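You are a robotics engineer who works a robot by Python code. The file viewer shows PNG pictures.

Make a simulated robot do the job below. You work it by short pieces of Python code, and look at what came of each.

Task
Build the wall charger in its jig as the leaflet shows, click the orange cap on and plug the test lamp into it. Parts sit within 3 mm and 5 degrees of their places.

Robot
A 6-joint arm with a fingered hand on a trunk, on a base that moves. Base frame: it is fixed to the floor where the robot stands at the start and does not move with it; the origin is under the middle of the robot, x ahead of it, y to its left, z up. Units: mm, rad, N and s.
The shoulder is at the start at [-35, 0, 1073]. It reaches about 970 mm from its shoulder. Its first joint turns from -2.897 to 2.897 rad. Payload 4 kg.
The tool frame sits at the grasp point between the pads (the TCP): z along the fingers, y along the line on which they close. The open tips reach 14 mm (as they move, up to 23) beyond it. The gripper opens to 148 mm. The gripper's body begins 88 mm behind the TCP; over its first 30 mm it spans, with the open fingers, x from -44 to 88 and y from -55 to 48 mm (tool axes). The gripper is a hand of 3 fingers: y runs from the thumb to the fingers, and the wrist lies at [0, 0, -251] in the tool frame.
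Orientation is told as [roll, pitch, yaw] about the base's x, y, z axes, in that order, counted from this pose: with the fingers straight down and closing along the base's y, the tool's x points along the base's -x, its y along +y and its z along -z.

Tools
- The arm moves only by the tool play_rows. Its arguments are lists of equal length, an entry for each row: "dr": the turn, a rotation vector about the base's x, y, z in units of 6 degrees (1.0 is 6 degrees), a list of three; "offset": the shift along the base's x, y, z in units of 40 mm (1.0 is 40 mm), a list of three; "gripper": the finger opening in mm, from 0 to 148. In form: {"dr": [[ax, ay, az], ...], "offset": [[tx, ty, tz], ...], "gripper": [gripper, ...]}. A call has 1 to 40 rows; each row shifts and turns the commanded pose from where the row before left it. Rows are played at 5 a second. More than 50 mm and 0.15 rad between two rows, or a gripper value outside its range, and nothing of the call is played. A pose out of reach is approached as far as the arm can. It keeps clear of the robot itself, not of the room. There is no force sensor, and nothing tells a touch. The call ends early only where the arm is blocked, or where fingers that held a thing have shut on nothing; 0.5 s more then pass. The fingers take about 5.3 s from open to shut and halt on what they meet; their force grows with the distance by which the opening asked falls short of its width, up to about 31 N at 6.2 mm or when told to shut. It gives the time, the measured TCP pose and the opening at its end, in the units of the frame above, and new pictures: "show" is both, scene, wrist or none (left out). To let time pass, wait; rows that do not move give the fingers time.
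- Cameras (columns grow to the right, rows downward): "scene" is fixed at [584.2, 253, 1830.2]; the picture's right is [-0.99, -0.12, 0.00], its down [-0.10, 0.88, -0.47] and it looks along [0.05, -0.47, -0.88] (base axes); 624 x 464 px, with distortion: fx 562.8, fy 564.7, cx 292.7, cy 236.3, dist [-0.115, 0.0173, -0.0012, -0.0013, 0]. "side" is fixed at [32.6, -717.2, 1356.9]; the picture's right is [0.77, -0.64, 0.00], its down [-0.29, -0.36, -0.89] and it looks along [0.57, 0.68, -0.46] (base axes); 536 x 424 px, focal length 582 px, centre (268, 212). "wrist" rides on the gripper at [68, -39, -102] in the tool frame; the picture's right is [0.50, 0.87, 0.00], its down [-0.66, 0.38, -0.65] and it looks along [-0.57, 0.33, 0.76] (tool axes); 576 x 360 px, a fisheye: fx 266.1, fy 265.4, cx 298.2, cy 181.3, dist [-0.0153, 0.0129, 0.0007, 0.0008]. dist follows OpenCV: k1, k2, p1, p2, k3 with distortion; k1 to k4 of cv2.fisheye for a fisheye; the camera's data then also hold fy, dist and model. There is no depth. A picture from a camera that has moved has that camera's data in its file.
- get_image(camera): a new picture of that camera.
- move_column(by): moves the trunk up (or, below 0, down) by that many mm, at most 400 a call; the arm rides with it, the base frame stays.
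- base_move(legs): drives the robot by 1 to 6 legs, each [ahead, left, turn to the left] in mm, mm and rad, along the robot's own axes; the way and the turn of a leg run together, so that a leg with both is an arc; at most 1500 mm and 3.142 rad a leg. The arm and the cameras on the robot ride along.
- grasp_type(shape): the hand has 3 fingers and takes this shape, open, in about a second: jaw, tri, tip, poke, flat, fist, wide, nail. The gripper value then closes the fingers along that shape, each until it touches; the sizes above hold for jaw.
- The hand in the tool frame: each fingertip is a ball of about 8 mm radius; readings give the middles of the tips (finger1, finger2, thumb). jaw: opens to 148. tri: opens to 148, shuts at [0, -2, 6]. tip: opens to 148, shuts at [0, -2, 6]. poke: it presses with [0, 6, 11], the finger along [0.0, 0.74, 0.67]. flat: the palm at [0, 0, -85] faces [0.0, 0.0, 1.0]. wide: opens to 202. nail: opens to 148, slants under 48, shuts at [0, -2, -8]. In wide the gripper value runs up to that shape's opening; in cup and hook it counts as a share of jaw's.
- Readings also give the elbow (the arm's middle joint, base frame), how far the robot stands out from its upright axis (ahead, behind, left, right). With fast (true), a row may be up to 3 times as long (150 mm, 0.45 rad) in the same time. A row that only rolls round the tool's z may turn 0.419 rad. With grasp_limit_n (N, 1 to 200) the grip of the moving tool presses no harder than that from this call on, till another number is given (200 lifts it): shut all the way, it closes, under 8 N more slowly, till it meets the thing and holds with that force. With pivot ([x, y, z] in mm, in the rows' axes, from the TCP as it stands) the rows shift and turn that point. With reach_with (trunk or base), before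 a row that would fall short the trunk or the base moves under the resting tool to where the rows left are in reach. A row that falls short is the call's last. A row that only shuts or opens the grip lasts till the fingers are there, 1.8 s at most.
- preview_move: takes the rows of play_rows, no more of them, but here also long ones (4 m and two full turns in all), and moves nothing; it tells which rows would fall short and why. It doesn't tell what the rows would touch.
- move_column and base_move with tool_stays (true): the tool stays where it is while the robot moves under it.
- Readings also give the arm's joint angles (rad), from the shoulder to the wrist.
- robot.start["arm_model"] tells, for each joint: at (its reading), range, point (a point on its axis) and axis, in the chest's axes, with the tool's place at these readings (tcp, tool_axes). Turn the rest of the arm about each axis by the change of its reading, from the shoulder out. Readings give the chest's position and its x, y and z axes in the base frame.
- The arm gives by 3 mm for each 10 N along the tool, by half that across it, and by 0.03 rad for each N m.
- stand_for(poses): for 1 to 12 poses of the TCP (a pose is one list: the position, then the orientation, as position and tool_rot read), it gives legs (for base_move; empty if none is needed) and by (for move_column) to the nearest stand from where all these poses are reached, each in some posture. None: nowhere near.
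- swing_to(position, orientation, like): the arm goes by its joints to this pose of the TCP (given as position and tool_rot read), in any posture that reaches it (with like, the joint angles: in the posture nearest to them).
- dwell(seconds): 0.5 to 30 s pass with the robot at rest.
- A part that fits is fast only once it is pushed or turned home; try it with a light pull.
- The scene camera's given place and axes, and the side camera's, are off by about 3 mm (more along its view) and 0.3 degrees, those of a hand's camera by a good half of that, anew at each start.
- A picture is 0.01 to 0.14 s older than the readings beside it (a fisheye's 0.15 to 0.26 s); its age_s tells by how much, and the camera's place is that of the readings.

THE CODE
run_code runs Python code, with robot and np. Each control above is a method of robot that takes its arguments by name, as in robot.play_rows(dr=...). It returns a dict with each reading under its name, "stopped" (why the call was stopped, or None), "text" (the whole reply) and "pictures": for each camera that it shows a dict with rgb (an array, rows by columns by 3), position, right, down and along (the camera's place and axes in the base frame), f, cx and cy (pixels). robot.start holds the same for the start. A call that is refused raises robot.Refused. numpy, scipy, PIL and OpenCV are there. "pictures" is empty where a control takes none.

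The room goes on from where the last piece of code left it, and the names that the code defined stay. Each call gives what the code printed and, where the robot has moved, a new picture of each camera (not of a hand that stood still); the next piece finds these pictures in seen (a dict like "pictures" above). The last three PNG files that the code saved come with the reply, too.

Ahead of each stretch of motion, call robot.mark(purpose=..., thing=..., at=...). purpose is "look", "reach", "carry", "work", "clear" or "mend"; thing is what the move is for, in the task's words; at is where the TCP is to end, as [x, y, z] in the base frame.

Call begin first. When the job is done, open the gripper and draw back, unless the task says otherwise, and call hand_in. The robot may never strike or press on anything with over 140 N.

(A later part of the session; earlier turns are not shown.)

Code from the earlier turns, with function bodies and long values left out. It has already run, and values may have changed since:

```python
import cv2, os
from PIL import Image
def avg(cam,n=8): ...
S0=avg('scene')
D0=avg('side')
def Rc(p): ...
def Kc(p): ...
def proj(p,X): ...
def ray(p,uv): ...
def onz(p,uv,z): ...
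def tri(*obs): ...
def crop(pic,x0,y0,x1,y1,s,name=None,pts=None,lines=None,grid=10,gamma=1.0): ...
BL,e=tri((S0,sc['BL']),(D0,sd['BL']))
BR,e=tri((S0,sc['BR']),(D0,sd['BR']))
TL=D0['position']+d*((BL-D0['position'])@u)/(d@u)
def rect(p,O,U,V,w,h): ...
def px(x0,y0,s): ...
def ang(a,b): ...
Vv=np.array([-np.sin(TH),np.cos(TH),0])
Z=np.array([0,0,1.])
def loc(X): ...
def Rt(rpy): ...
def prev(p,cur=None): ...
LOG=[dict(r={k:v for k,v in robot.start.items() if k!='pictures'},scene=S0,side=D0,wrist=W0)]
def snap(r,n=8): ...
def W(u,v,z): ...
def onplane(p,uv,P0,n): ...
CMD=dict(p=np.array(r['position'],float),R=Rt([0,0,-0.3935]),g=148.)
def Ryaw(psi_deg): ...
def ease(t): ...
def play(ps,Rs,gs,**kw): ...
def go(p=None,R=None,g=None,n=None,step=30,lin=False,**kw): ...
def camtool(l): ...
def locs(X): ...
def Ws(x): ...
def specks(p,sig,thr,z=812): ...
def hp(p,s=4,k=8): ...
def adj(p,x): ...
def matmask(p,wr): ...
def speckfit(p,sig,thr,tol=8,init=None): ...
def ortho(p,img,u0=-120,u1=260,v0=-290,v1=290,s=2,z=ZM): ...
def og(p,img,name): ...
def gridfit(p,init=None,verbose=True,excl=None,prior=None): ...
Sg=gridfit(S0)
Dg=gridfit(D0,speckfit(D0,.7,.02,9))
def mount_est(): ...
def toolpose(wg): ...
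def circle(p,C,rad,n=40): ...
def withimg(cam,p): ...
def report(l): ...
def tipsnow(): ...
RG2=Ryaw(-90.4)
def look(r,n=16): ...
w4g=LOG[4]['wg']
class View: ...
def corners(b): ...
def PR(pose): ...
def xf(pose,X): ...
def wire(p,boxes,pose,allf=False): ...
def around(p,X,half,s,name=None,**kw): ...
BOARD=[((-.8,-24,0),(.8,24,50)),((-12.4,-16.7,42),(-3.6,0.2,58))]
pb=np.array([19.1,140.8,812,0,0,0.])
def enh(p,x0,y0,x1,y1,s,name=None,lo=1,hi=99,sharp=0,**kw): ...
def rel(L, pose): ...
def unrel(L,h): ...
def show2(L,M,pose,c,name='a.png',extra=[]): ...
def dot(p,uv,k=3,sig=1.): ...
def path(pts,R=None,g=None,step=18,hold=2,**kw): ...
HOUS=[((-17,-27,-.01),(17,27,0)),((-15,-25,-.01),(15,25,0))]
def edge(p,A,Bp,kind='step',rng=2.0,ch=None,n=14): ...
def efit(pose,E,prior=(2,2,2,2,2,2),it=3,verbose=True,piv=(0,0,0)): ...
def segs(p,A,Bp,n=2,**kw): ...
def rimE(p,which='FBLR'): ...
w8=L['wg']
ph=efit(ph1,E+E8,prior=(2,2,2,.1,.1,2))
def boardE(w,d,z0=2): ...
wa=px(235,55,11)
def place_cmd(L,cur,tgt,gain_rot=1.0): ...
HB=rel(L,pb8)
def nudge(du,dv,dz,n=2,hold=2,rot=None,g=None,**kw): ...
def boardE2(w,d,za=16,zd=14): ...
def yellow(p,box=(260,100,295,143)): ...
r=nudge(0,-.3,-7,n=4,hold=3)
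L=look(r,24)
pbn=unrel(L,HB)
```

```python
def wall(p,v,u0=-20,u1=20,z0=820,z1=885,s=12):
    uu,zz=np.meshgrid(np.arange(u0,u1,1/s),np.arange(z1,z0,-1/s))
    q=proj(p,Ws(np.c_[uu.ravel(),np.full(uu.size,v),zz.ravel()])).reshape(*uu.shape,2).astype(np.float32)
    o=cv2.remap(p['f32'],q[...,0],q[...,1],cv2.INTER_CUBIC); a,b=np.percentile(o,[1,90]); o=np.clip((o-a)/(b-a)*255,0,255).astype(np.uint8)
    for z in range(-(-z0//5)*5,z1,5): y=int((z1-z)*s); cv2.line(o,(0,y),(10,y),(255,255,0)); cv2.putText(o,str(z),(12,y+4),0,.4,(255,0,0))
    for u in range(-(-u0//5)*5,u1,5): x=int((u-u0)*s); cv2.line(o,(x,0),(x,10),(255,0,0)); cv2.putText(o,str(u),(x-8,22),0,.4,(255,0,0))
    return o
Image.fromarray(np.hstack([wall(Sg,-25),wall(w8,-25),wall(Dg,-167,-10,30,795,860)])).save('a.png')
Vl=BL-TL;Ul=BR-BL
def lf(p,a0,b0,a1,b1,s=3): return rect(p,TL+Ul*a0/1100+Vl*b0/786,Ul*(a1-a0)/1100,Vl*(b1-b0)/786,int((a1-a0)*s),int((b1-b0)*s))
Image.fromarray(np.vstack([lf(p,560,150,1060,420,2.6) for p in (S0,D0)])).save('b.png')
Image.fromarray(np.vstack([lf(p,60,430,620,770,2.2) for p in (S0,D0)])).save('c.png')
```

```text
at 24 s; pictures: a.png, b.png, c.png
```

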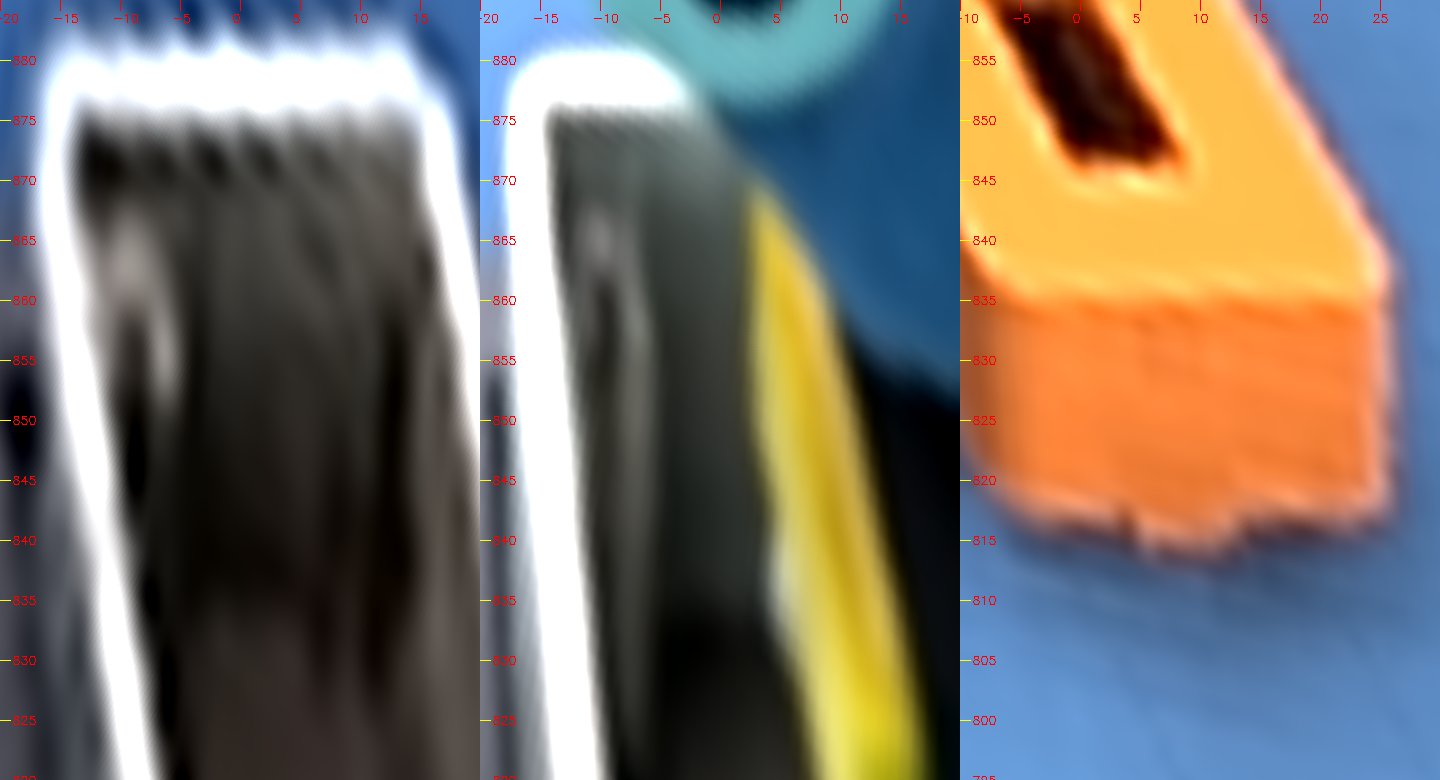

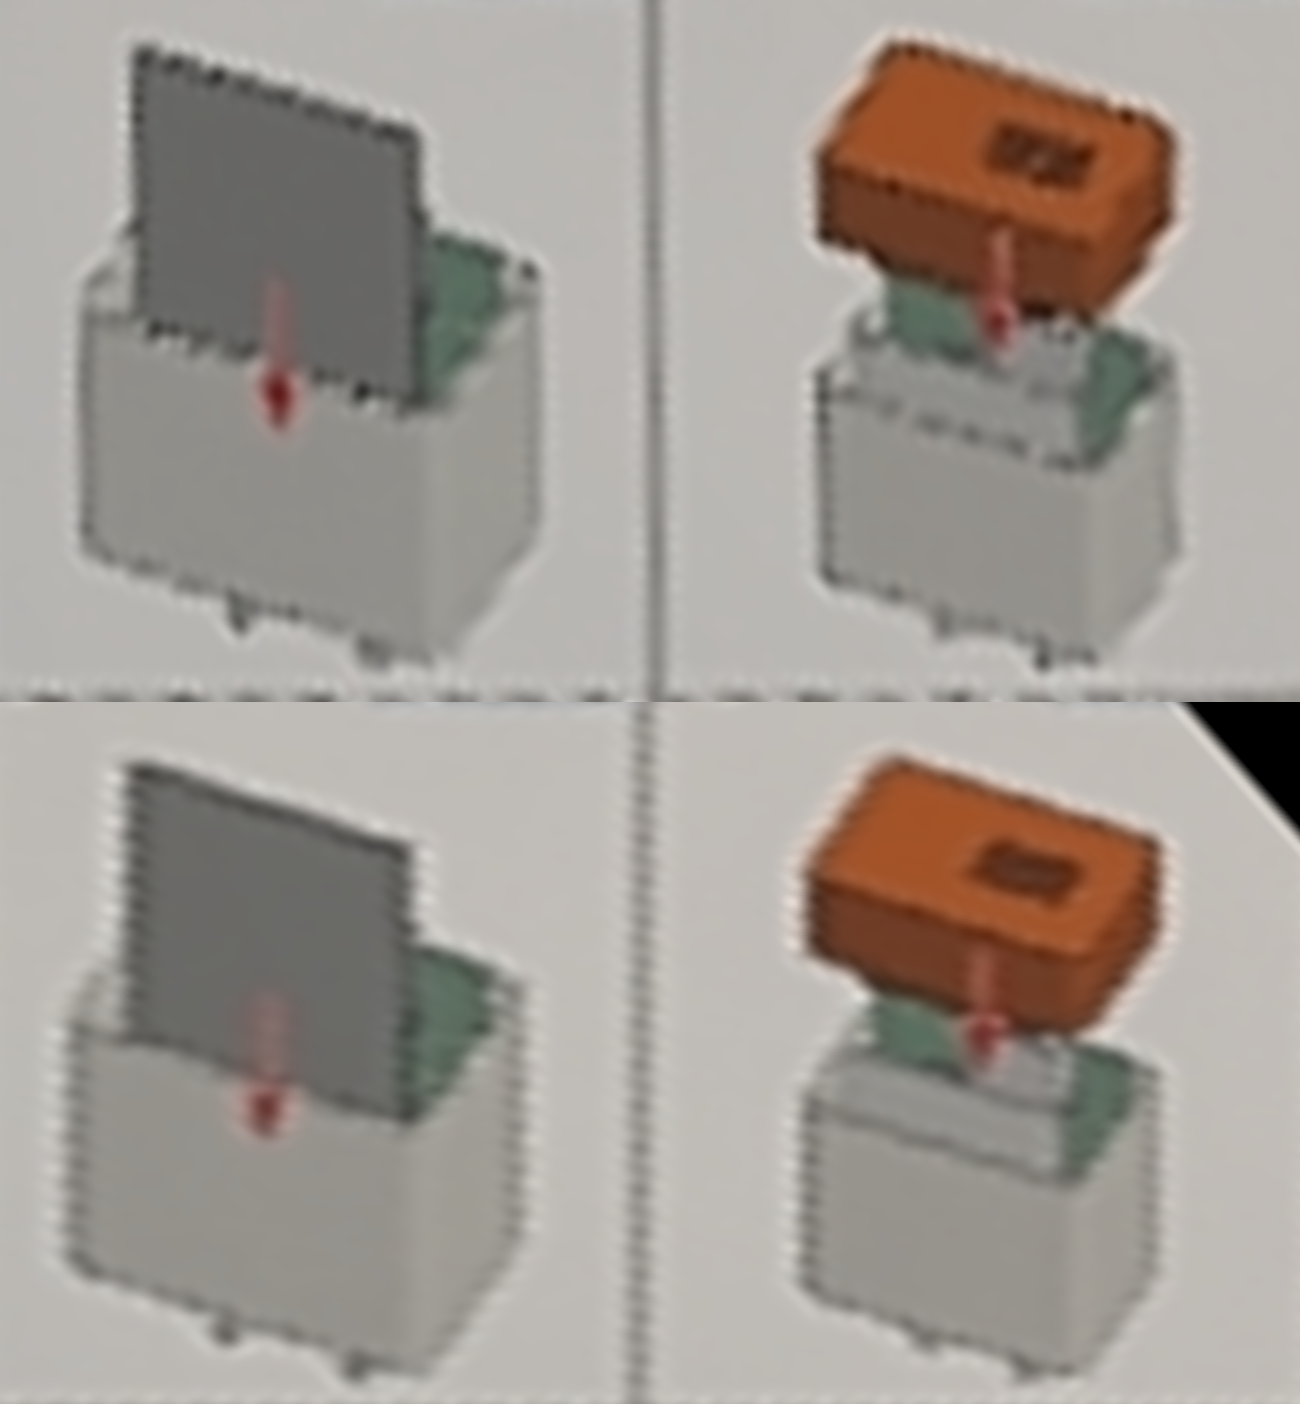

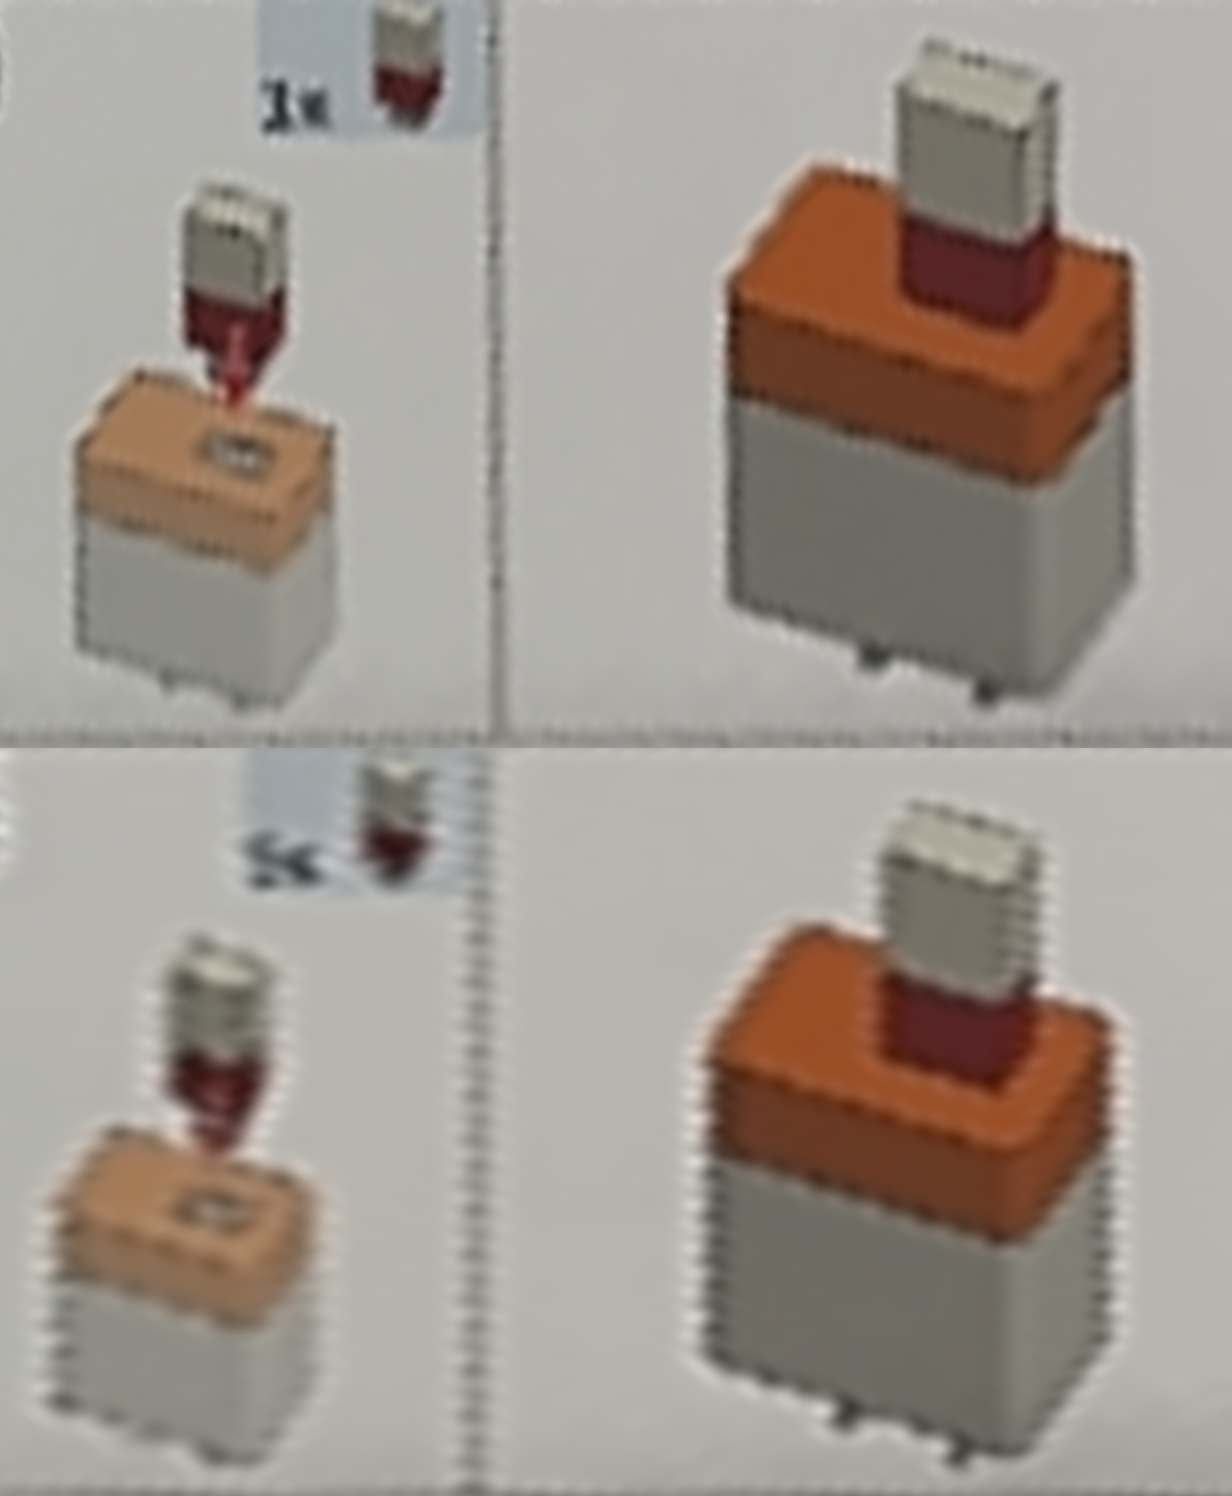

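```python
robot.mark(purpose='clear',thing='circuit board',at=W(8.5,9.6,890).tolist())
p0=CMD['p'].copy()
zs=[2,4,4.5,5,6,7.5,7.5,7.5]; gs=[0,16,20,24,26,26,26,26]
r=play([p0+z*Z for z in zs],[CMD['R']]*len(zs),gs)
L=look(r,24)
pbn=np.array([7.75,-.05,838,0,0,0])
def sockE(w): return segs(w,(-11,-16.1,58),(-5,-16.1,58),1,kind='ridge',rng=3)+segs(w,(-4.3,-14,58),(-4.3,-3,58),1,kind='ridge',rng=3)+segs(w,(-11,-.5,58),(-5,-.5,58),1,kind='ridge',rng=3)+segs(w,(-11.7,-14,58),(-11.7,-3,58),1,kind='ridge',rng=3)
show2(L,BOARD,pbn,pbn[:3]+[-4,0,45],extra=[(HOUS,ph)])
```

```text
stopped None t 26.4 cmd [  8.49   9.6  889.79] meas [  9.22   8.44 889.7 ] rot err deg(u,v,z) [ 0.06 -0.21 -0.16] gap 25.5 [[15.8, 9.4, 5.6], [-16.5, 10.2, 4.8], [-0.1, -19.7, 6.0]]
snap 16
specks 6 median res px 0.16
n 48416 corr 0.65 pos [-30.45  79.12 993.74] d [-1.27  3.15  1.64] rot deg [-0.15  0.01  0.13] sd [0.16 0.14 0.1  0.74 0.7  0.34]
tcp(mat) [  8.25  11.17 892.08] minus reading [-0.97  2.73  2.38] rot [-0.13  0.17 -0.17] 
 tips [[17.7, 26.9, 886.4], [18.4, -5.4, 887.3], [-11.5, 11.1, 886.1]]
 tcp(mat) - cmd [-0.24  1.57  2.29]
at 27 s; pictures: scene, wrist, side, a.png
```

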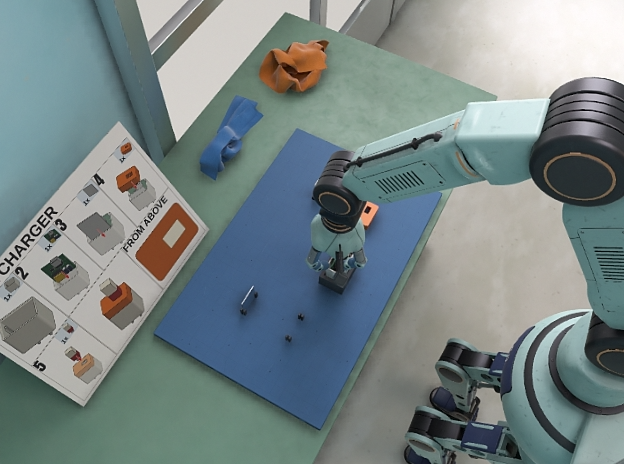

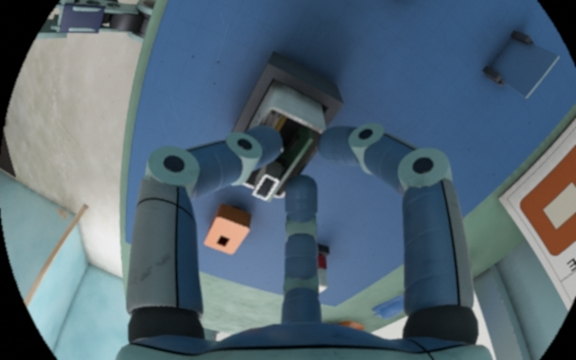

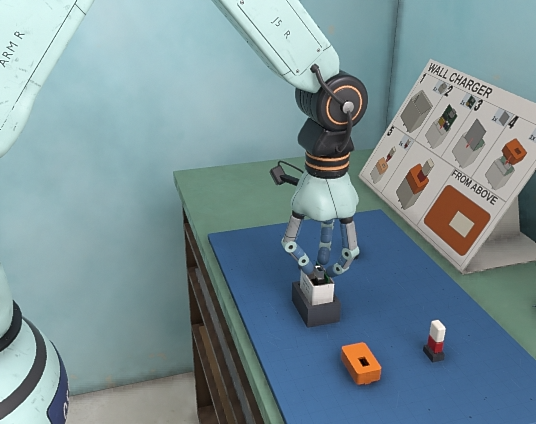

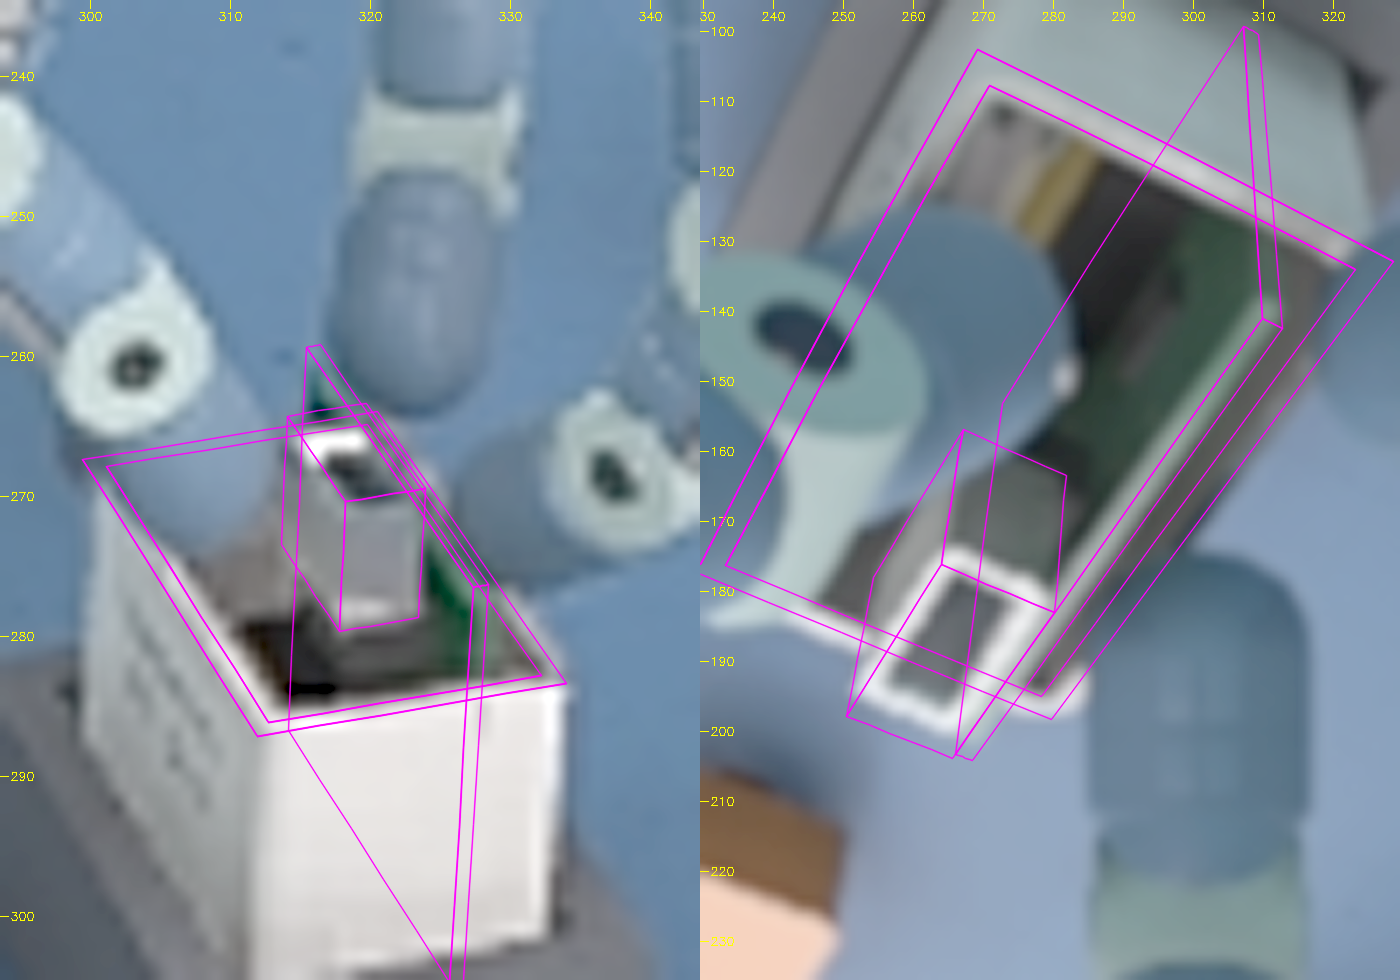

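```python
def sockfit(L,z0,zd=42,ref=None):
    w,d=L['wg'],L['dg']
    E=sockE(w)+segs(w,(0,0,50),(0,20,50),1,kind='ridge')+segs(d,(-10.5,-.5,58),(-5.5,-.5,58),1,kind='ridge',rng=1.2)+segs(d,(-.8,-22,50),(-.8,-14,50),1,rng=1.0)
    return efit(z0,E,prior=(.5,.7,3,.5,.7,.7),piv=(0,0,40))
pb16=sockfit(L,np.array([7.75,-.05,836,0,0,0])); print(xf(pb16,[-8,-8.3,58]))
q=sockfit(dict(wg=w4g,dg=Dg),pb); print(xf(q,[-8,-8.3,58]))
show2(L,BOARD,pb16,pb16[:3]+[-4,0,45],extra=[(HOUS,ph)])
```

```text
pose [  8.02  -0.26 834.85   0.49  -0.02   0.1 ] sd [0.54 0.75 0.25 0.72 0.57 0.47] n 7 / 7
 res [1.7, 0.5, -1.5, -0.3, -0.1, -0.1, -0.4]
[[  0.02  -9.07 892.77]]
pose [ 19.17 140.69 811.57   0.42   0.02   0.26] sd [0.55 0.7  0.26 0.67 0.58 0.47] n 7 / 7
 res [1.7, 0.5, -1.6, -0.4, 0.1, -0.0, -0.4]
[[ 11.23 131.93 869.51]]
at 27 s; pictures: a.png
```

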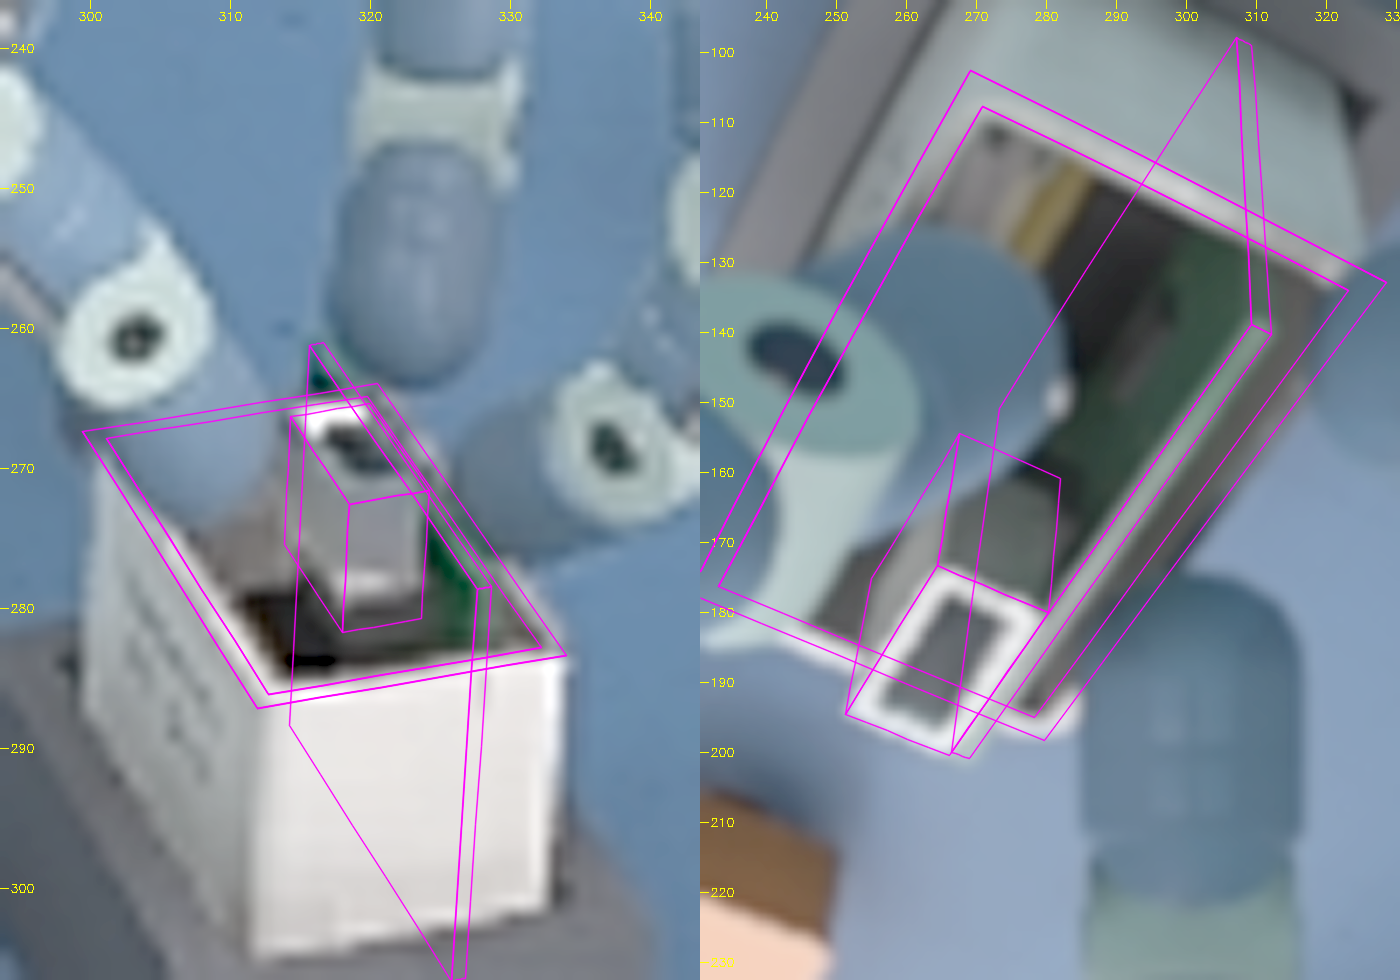

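```python
robot.mark(purpose='work',thing='circuit board',at=W(-.8,-9.8,898).tolist())
pts=[(8.5,9.6,896),(8,8.5,905),(5.5,3,911),(2,-4,913),(-.3,-8.5,913),(-.8,-9.8,912),(-.8,-9.8,910.5),(-.8,-9.8,909),(-.8,-9.8,908),(-.8,-9.8,908),(-.8,-9.8,908)]
gs=[26,22,17,12,6,0,0,0,0,0,0]
r=play(list(Ws(pts)),[RG2]*len(pts),gs)
L=look(r,16)
show2(L,BOARD,pb16,pb16[:3]+[-4,0,58],extra=[(HOUS,ph)])
```

```text
stopped None t 29.2 cmd [ -0.8  -9.8 908. ] meas [ -1.56 -11.21 909.8 ] rot err deg(u,v,z) [ 0.06  0.29 -0.16] gap 0.0 [[6.2, 4.5, 7.3], [-7.2, 4.1, 7.0], [0.5, -6.8, 7.5]]
snap 17
specks 10 median res px 0.27
n 44704 corr 0.63 pos [ -39.52   59.59 1012.67] d [-0.73  2.68  2.07] rot deg [-0.08 -0.09  0.24] sd [0.2  0.21 0.13 1.01 0.78 0.37]
tcp(mat) [ -0.91  -8.38 910.98] minus reading [0.64 2.83 1.18] rot [-0.14  0.22 -0.18] 
 tips [[3.6, -2.2, 903.6], [3.1, -15.6, 904.0], [-7.7, -7.9, 903.5]]
 tcp(mat) - cmd [-0.11  1.42  2.98]
at 29 s; pictures: scene, wrist, side, a.png
```

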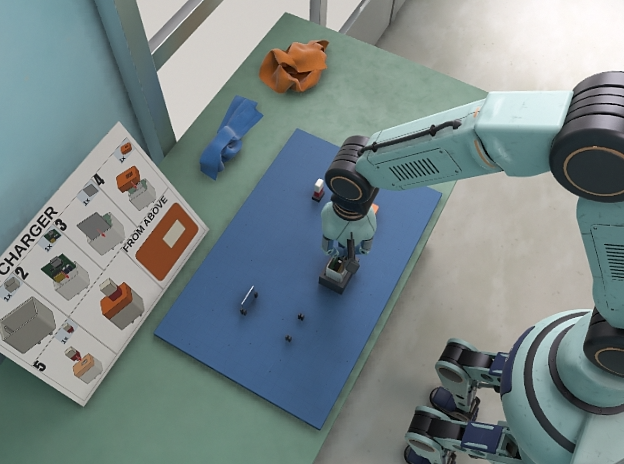

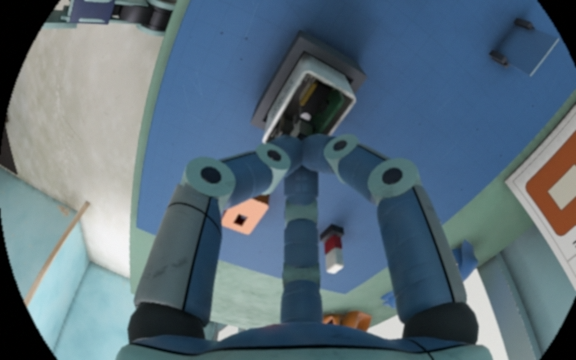

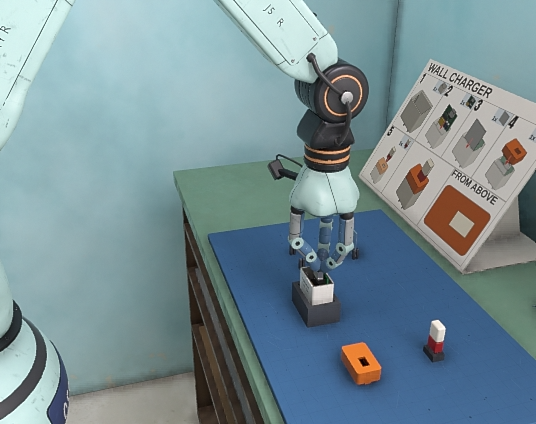

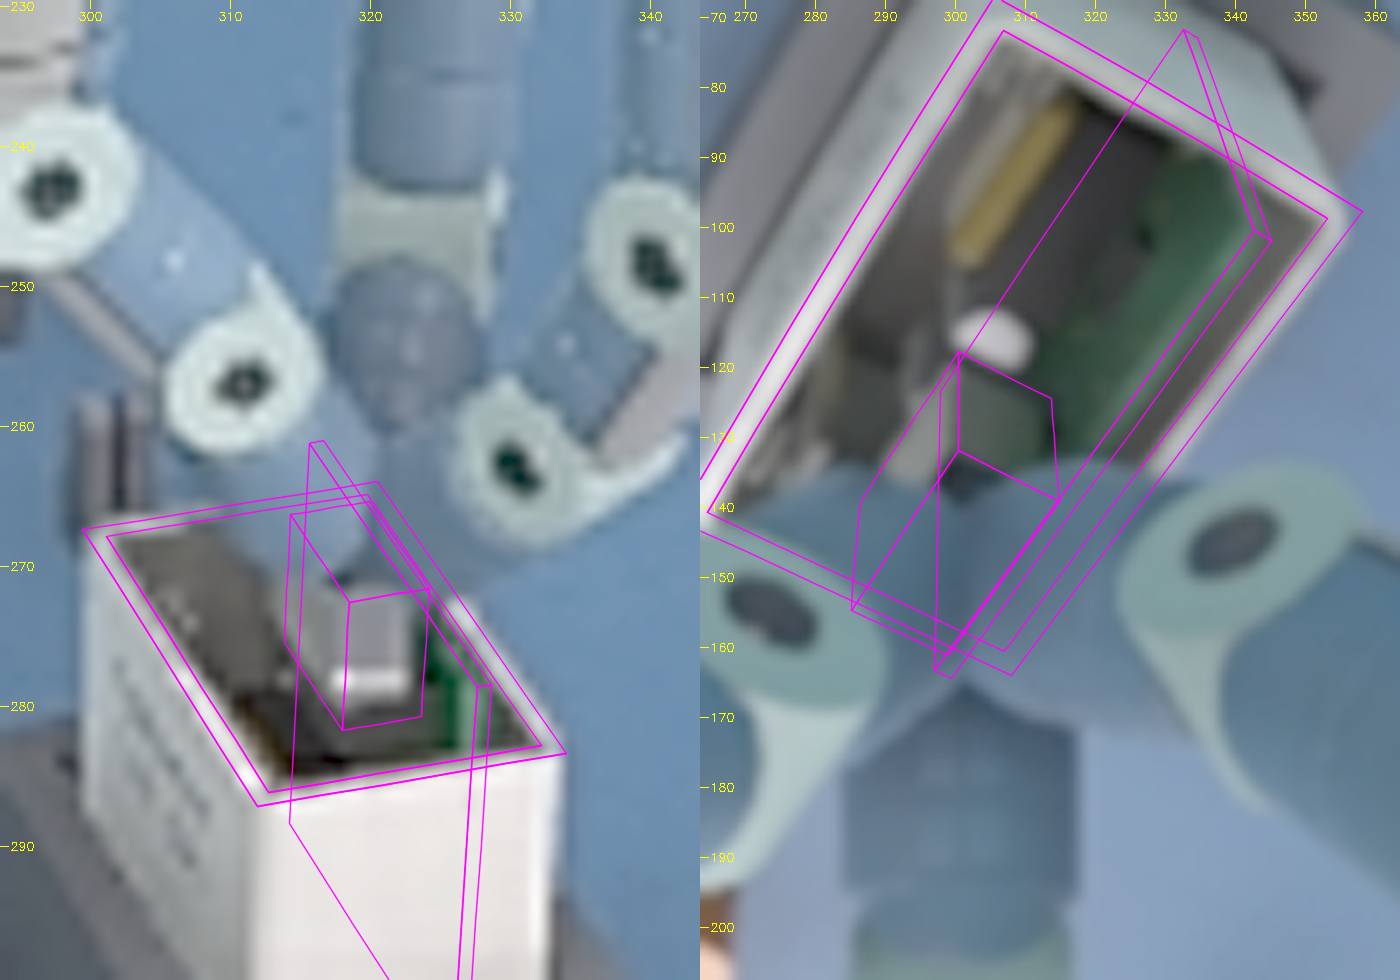

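```python
r=nudge(.8,0,-5.5,n=4,hold=3)
L=look(r,16)
show2(L,BOARD,pb16,pb16[:3]+[-4,0,50],extra=[(HOUS,ph)])
```

```text
stopped None t 31.1 cmd [ -0.   -9.8 902.5] meas [  0.55 -10.55 906.4 ] rot err deg(u,v,z) [ 0.11 -0.06  0.01] gap 0.0 [[4.9, 2.3, 5.9], [-7.1, 3.5, 5.7], [0.1, -6.3, 5.6]]
snap 18
specks 9 median res px 0.23
n 45274 corr 0.60 pos [ -38.51   59.88 1010.4 ] d [-0.26  2.2   2.7 ] rot deg [-0.11 -0.07  0.22] sd [0.21 0.22 0.14 1.04 0.83 0.4 ]
tcp(mat) [  0.72  -7.86 908.8 ] minus reading [0.16 2.69 2.4 ] rot [-0.02 -0.11 -0.14] 
 tips [[3.0, -3.0, 902.9], [4.2, -15.0, 903.1], [-5.6, -7.7, 903.2]]
 tcp(mat) - cmd [0.72 1.94 6.3 ]
at 31 s; pictures: scene, wrist, side, a.png
```

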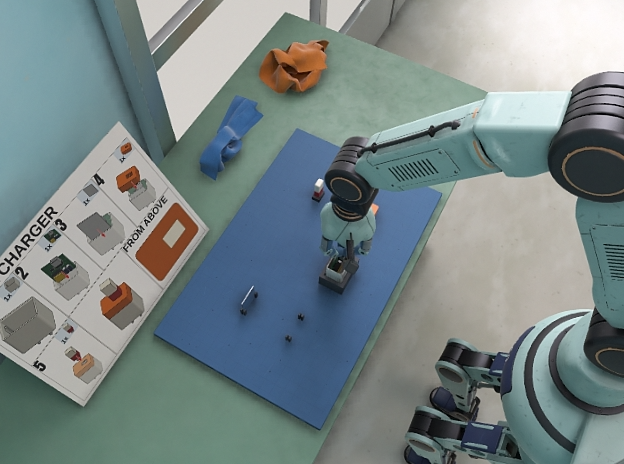

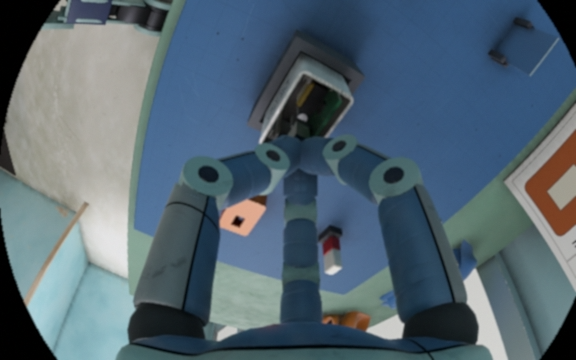

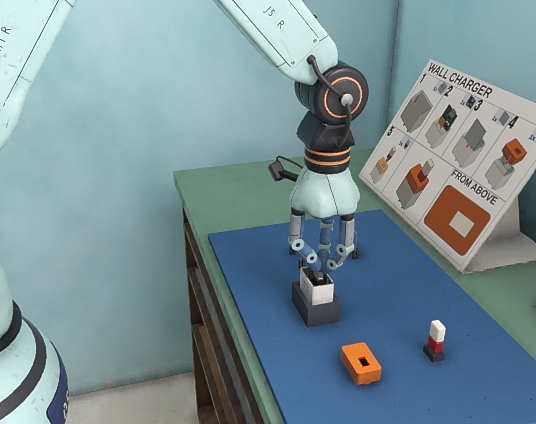

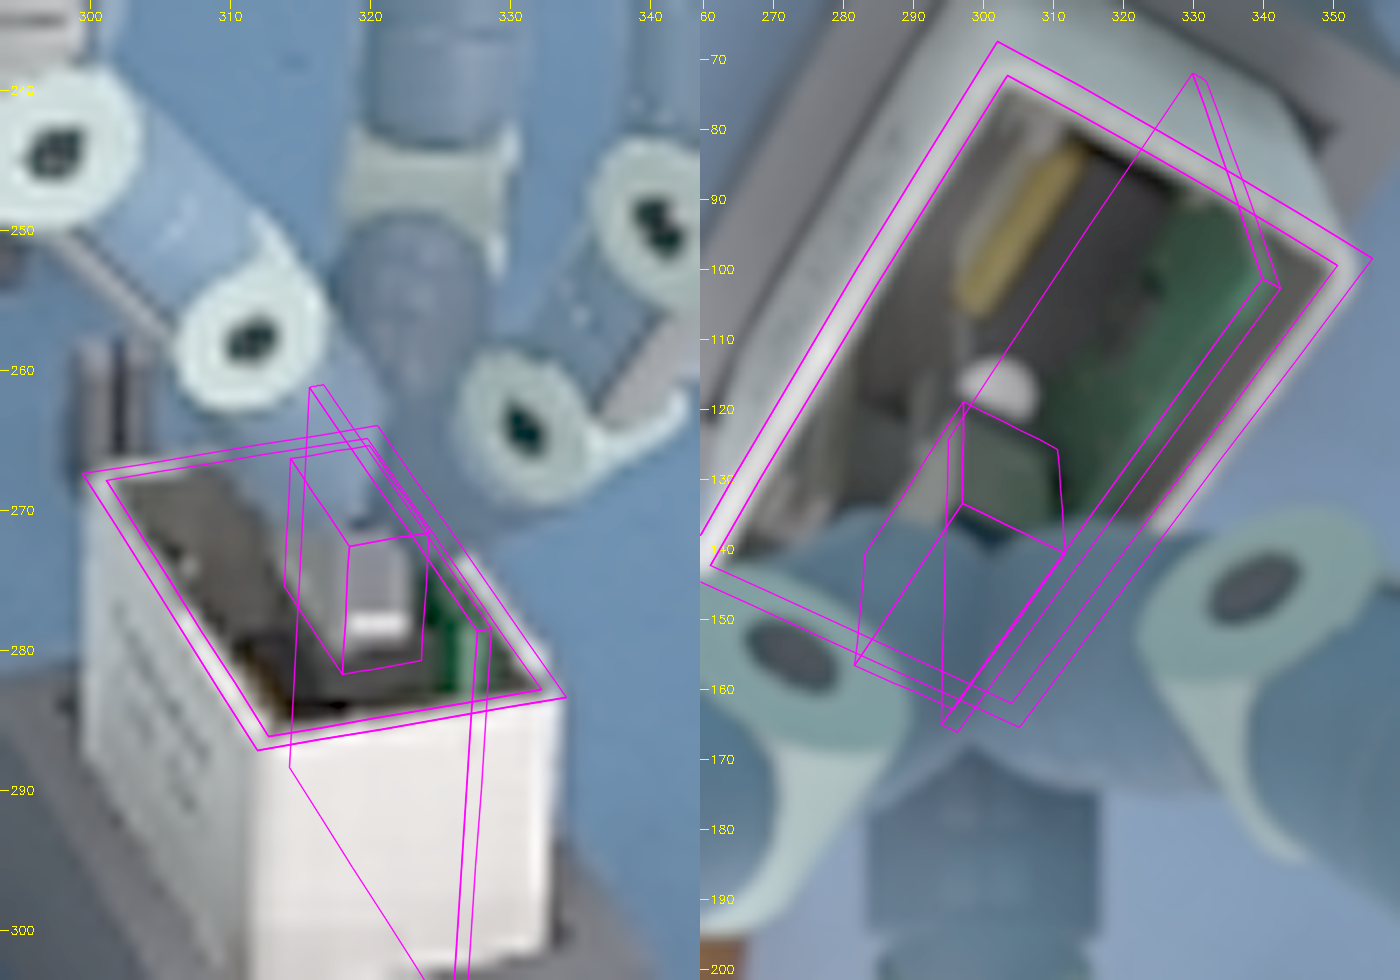

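```python
r=nudge(.7,0,-4,n=3,hold=3)
L=look(r,16)
show2(L,BOARD,pb16,pb16[:3]+[-4,0,50],extra=[(HOUS,ph)])
Image.fromarray(np.hstack([enh(LOG[i]['dg'],308,262,334,290,14,grid=5,gamma=.7) for i in (16,17,18,19)])).save('b.png')
```

```text
stopped None t 32.5 cmd [  0.7  -9.8 898.5] meas [  0.59 -10.64 906.4 ] rot err deg(u,v,z) [ 0.11 -0.06  0.01] gap 0.0 [[3.9, 3.4, 6.3], [-7.1, 3.5, 5.7], [0.1, -6.3, 5.6]]
snap 19
specks 9 median res px 0.20
n 45777 corr 0.60 pos [ -38.76   59.63 1010.33] d [-0.46  2.08  2.63] rot deg [-0.13 -0.07  0.22] sd [0.21 0.22 0.14 1.04 0.82 0.39]
tcp(mat) [  0.58  -8.05 908.73] minus reading [-0.01  2.59  2.33] rot [-0.01 -0.14 -0.1 ] 
 tips [[4.0, -4.2, 902.4], [4.1, -15.2, 903.0], [-5.7, -7.9, 903.1]]
 tcp(mat) - cmd [-0.12  1.75 10.23]
at 33 s; pictures: scene, wrist, side, a.png, b.png
```

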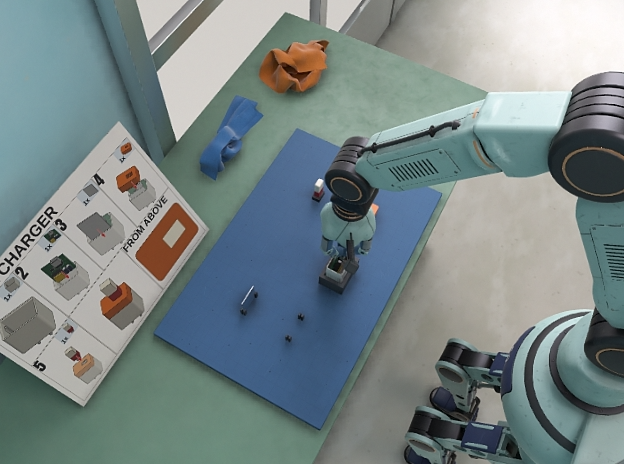

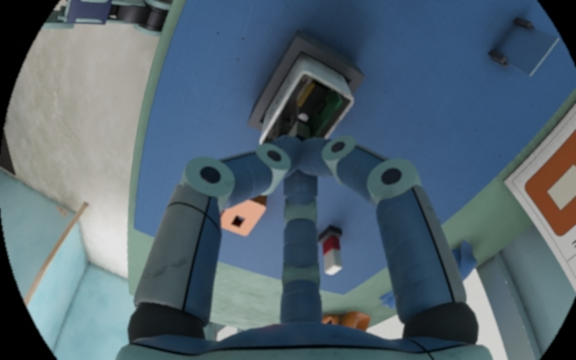

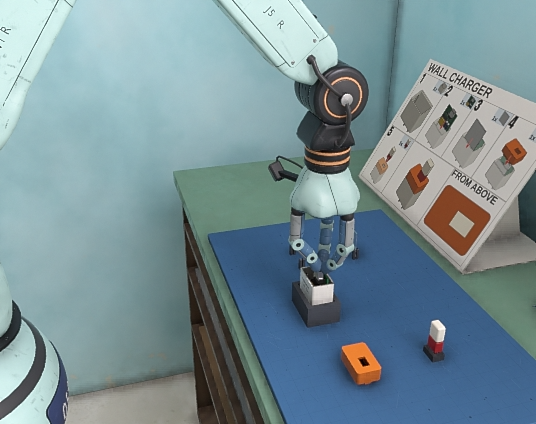

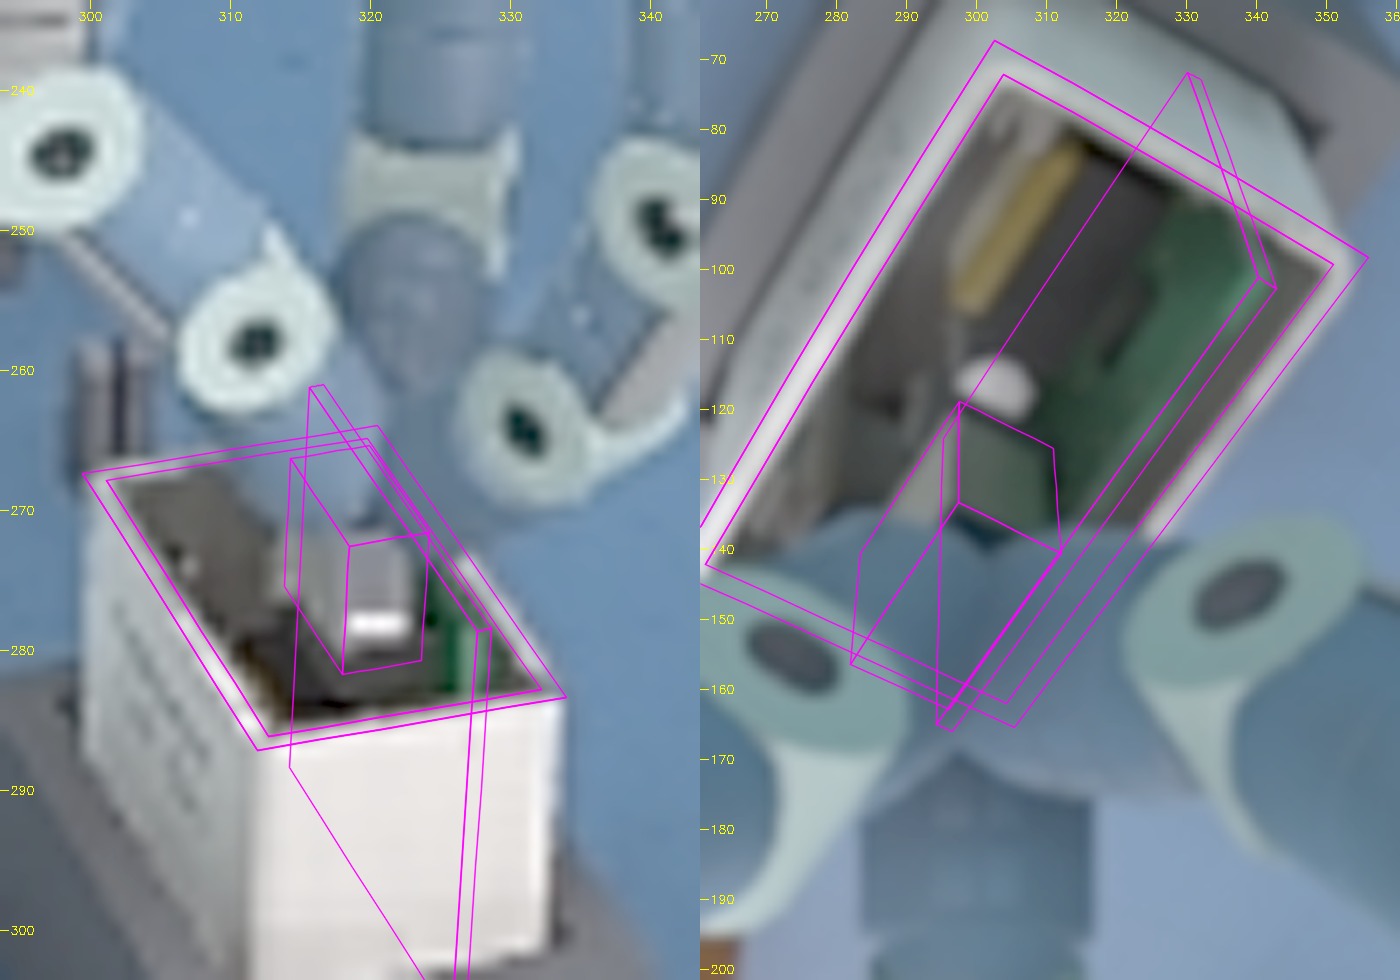

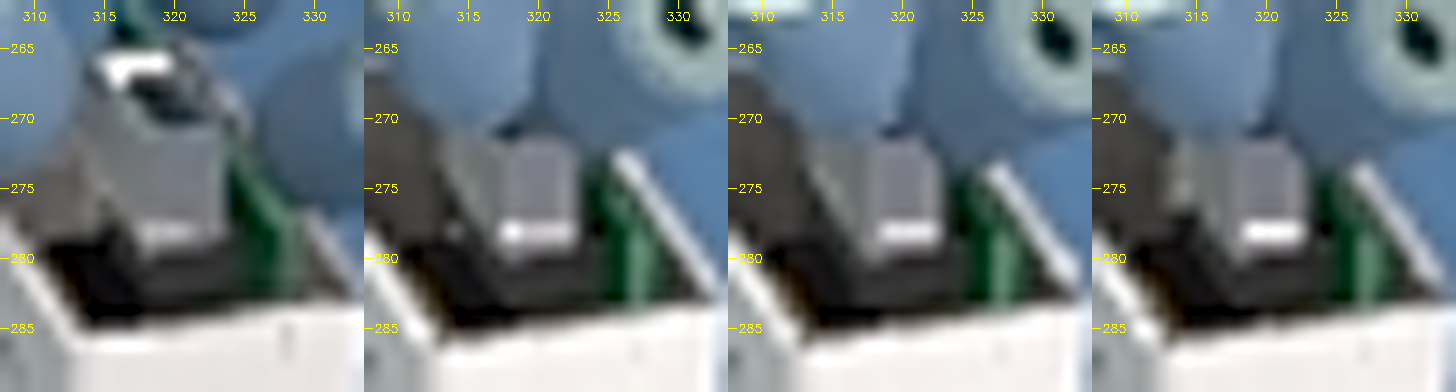

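```python
robot.mark(purpose='work',thing='circuit board',at=W(5.7,-7.1,893.5).tolist())
pts=[(.5,-9.8,904),(.5,-9.8,909),(1.5,-9.3,910),(3,-8.5,910),(4.5,-7.7,909),(5.7,-7.1,907),(5.7,-7.1,904),(5.7,-7.1,900),(5.7,-7.1,896),(5.7,-7.1,892.5),(5.7,-7.1,890.5),(5.7,-7.1,890.5),(5.7,-7.1,890.5)]
gs=[0,0,13,19,25,31,34,34,34,34,34,34,34]
r=play(list(Ws(pts)),[RG2]*len(pts),gs)
L=look(r,24)
pb20=sockfit(L,np.array([7.75,-.05,835,0,-1,0])); print(xf(pb20,[-8,-8.3,58]))
show2(L,BOARD,pb20,pb20[:3]+[-4,0,50],extra=[(HOUS,ph)])
```

```text
stopped None t 35.2 cmd [  5.7  -7.1 890.5] meas [  6.14  -8.87 889.7 ] rot err deg(u,v,z) [ 0.12  0.06 -0.1 ] gap 35.6 [[22.0, 12.2, 4.7], [-22.3, 12.1, 4.8], [0.2, -24.6, 6.5]]
snap 20
specks 7 median res px 0.17
n 46100 corr 0.65 pos [-32.97  62.36 994.24] d [-1.57  2.91  2.84] rot deg [-0.02 -0.03  0.27] sd [0.16 0.15 0.1  0.75 0.71 0.34]
tcp(mat) [  6.04  -5.39 892.57] minus reading [-0.1   3.48  2.87] rot [-0.03  0.01 -0.15] 
 tips [[18.3, 16.6, 887.9], [18.1, -27.7, 887.8], [-18.6, -5.1, 886.1]]
 tcp(mat) - cmd [0.34 1.71 2.07]
pose [  7.96   0.42 834.47   0.42  -0.39  -0.  ] sd [0.71 0.7  0.28 0.66 0.75 0.47] n 7 / 7
 res [2.5, -0.0, -1.5, -0.5, 0.0, 0.3, 0.6]
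[[ -0.44  -8.3  892.36]]
at 35 s; pictures: scene, wrist, side, a.png
```

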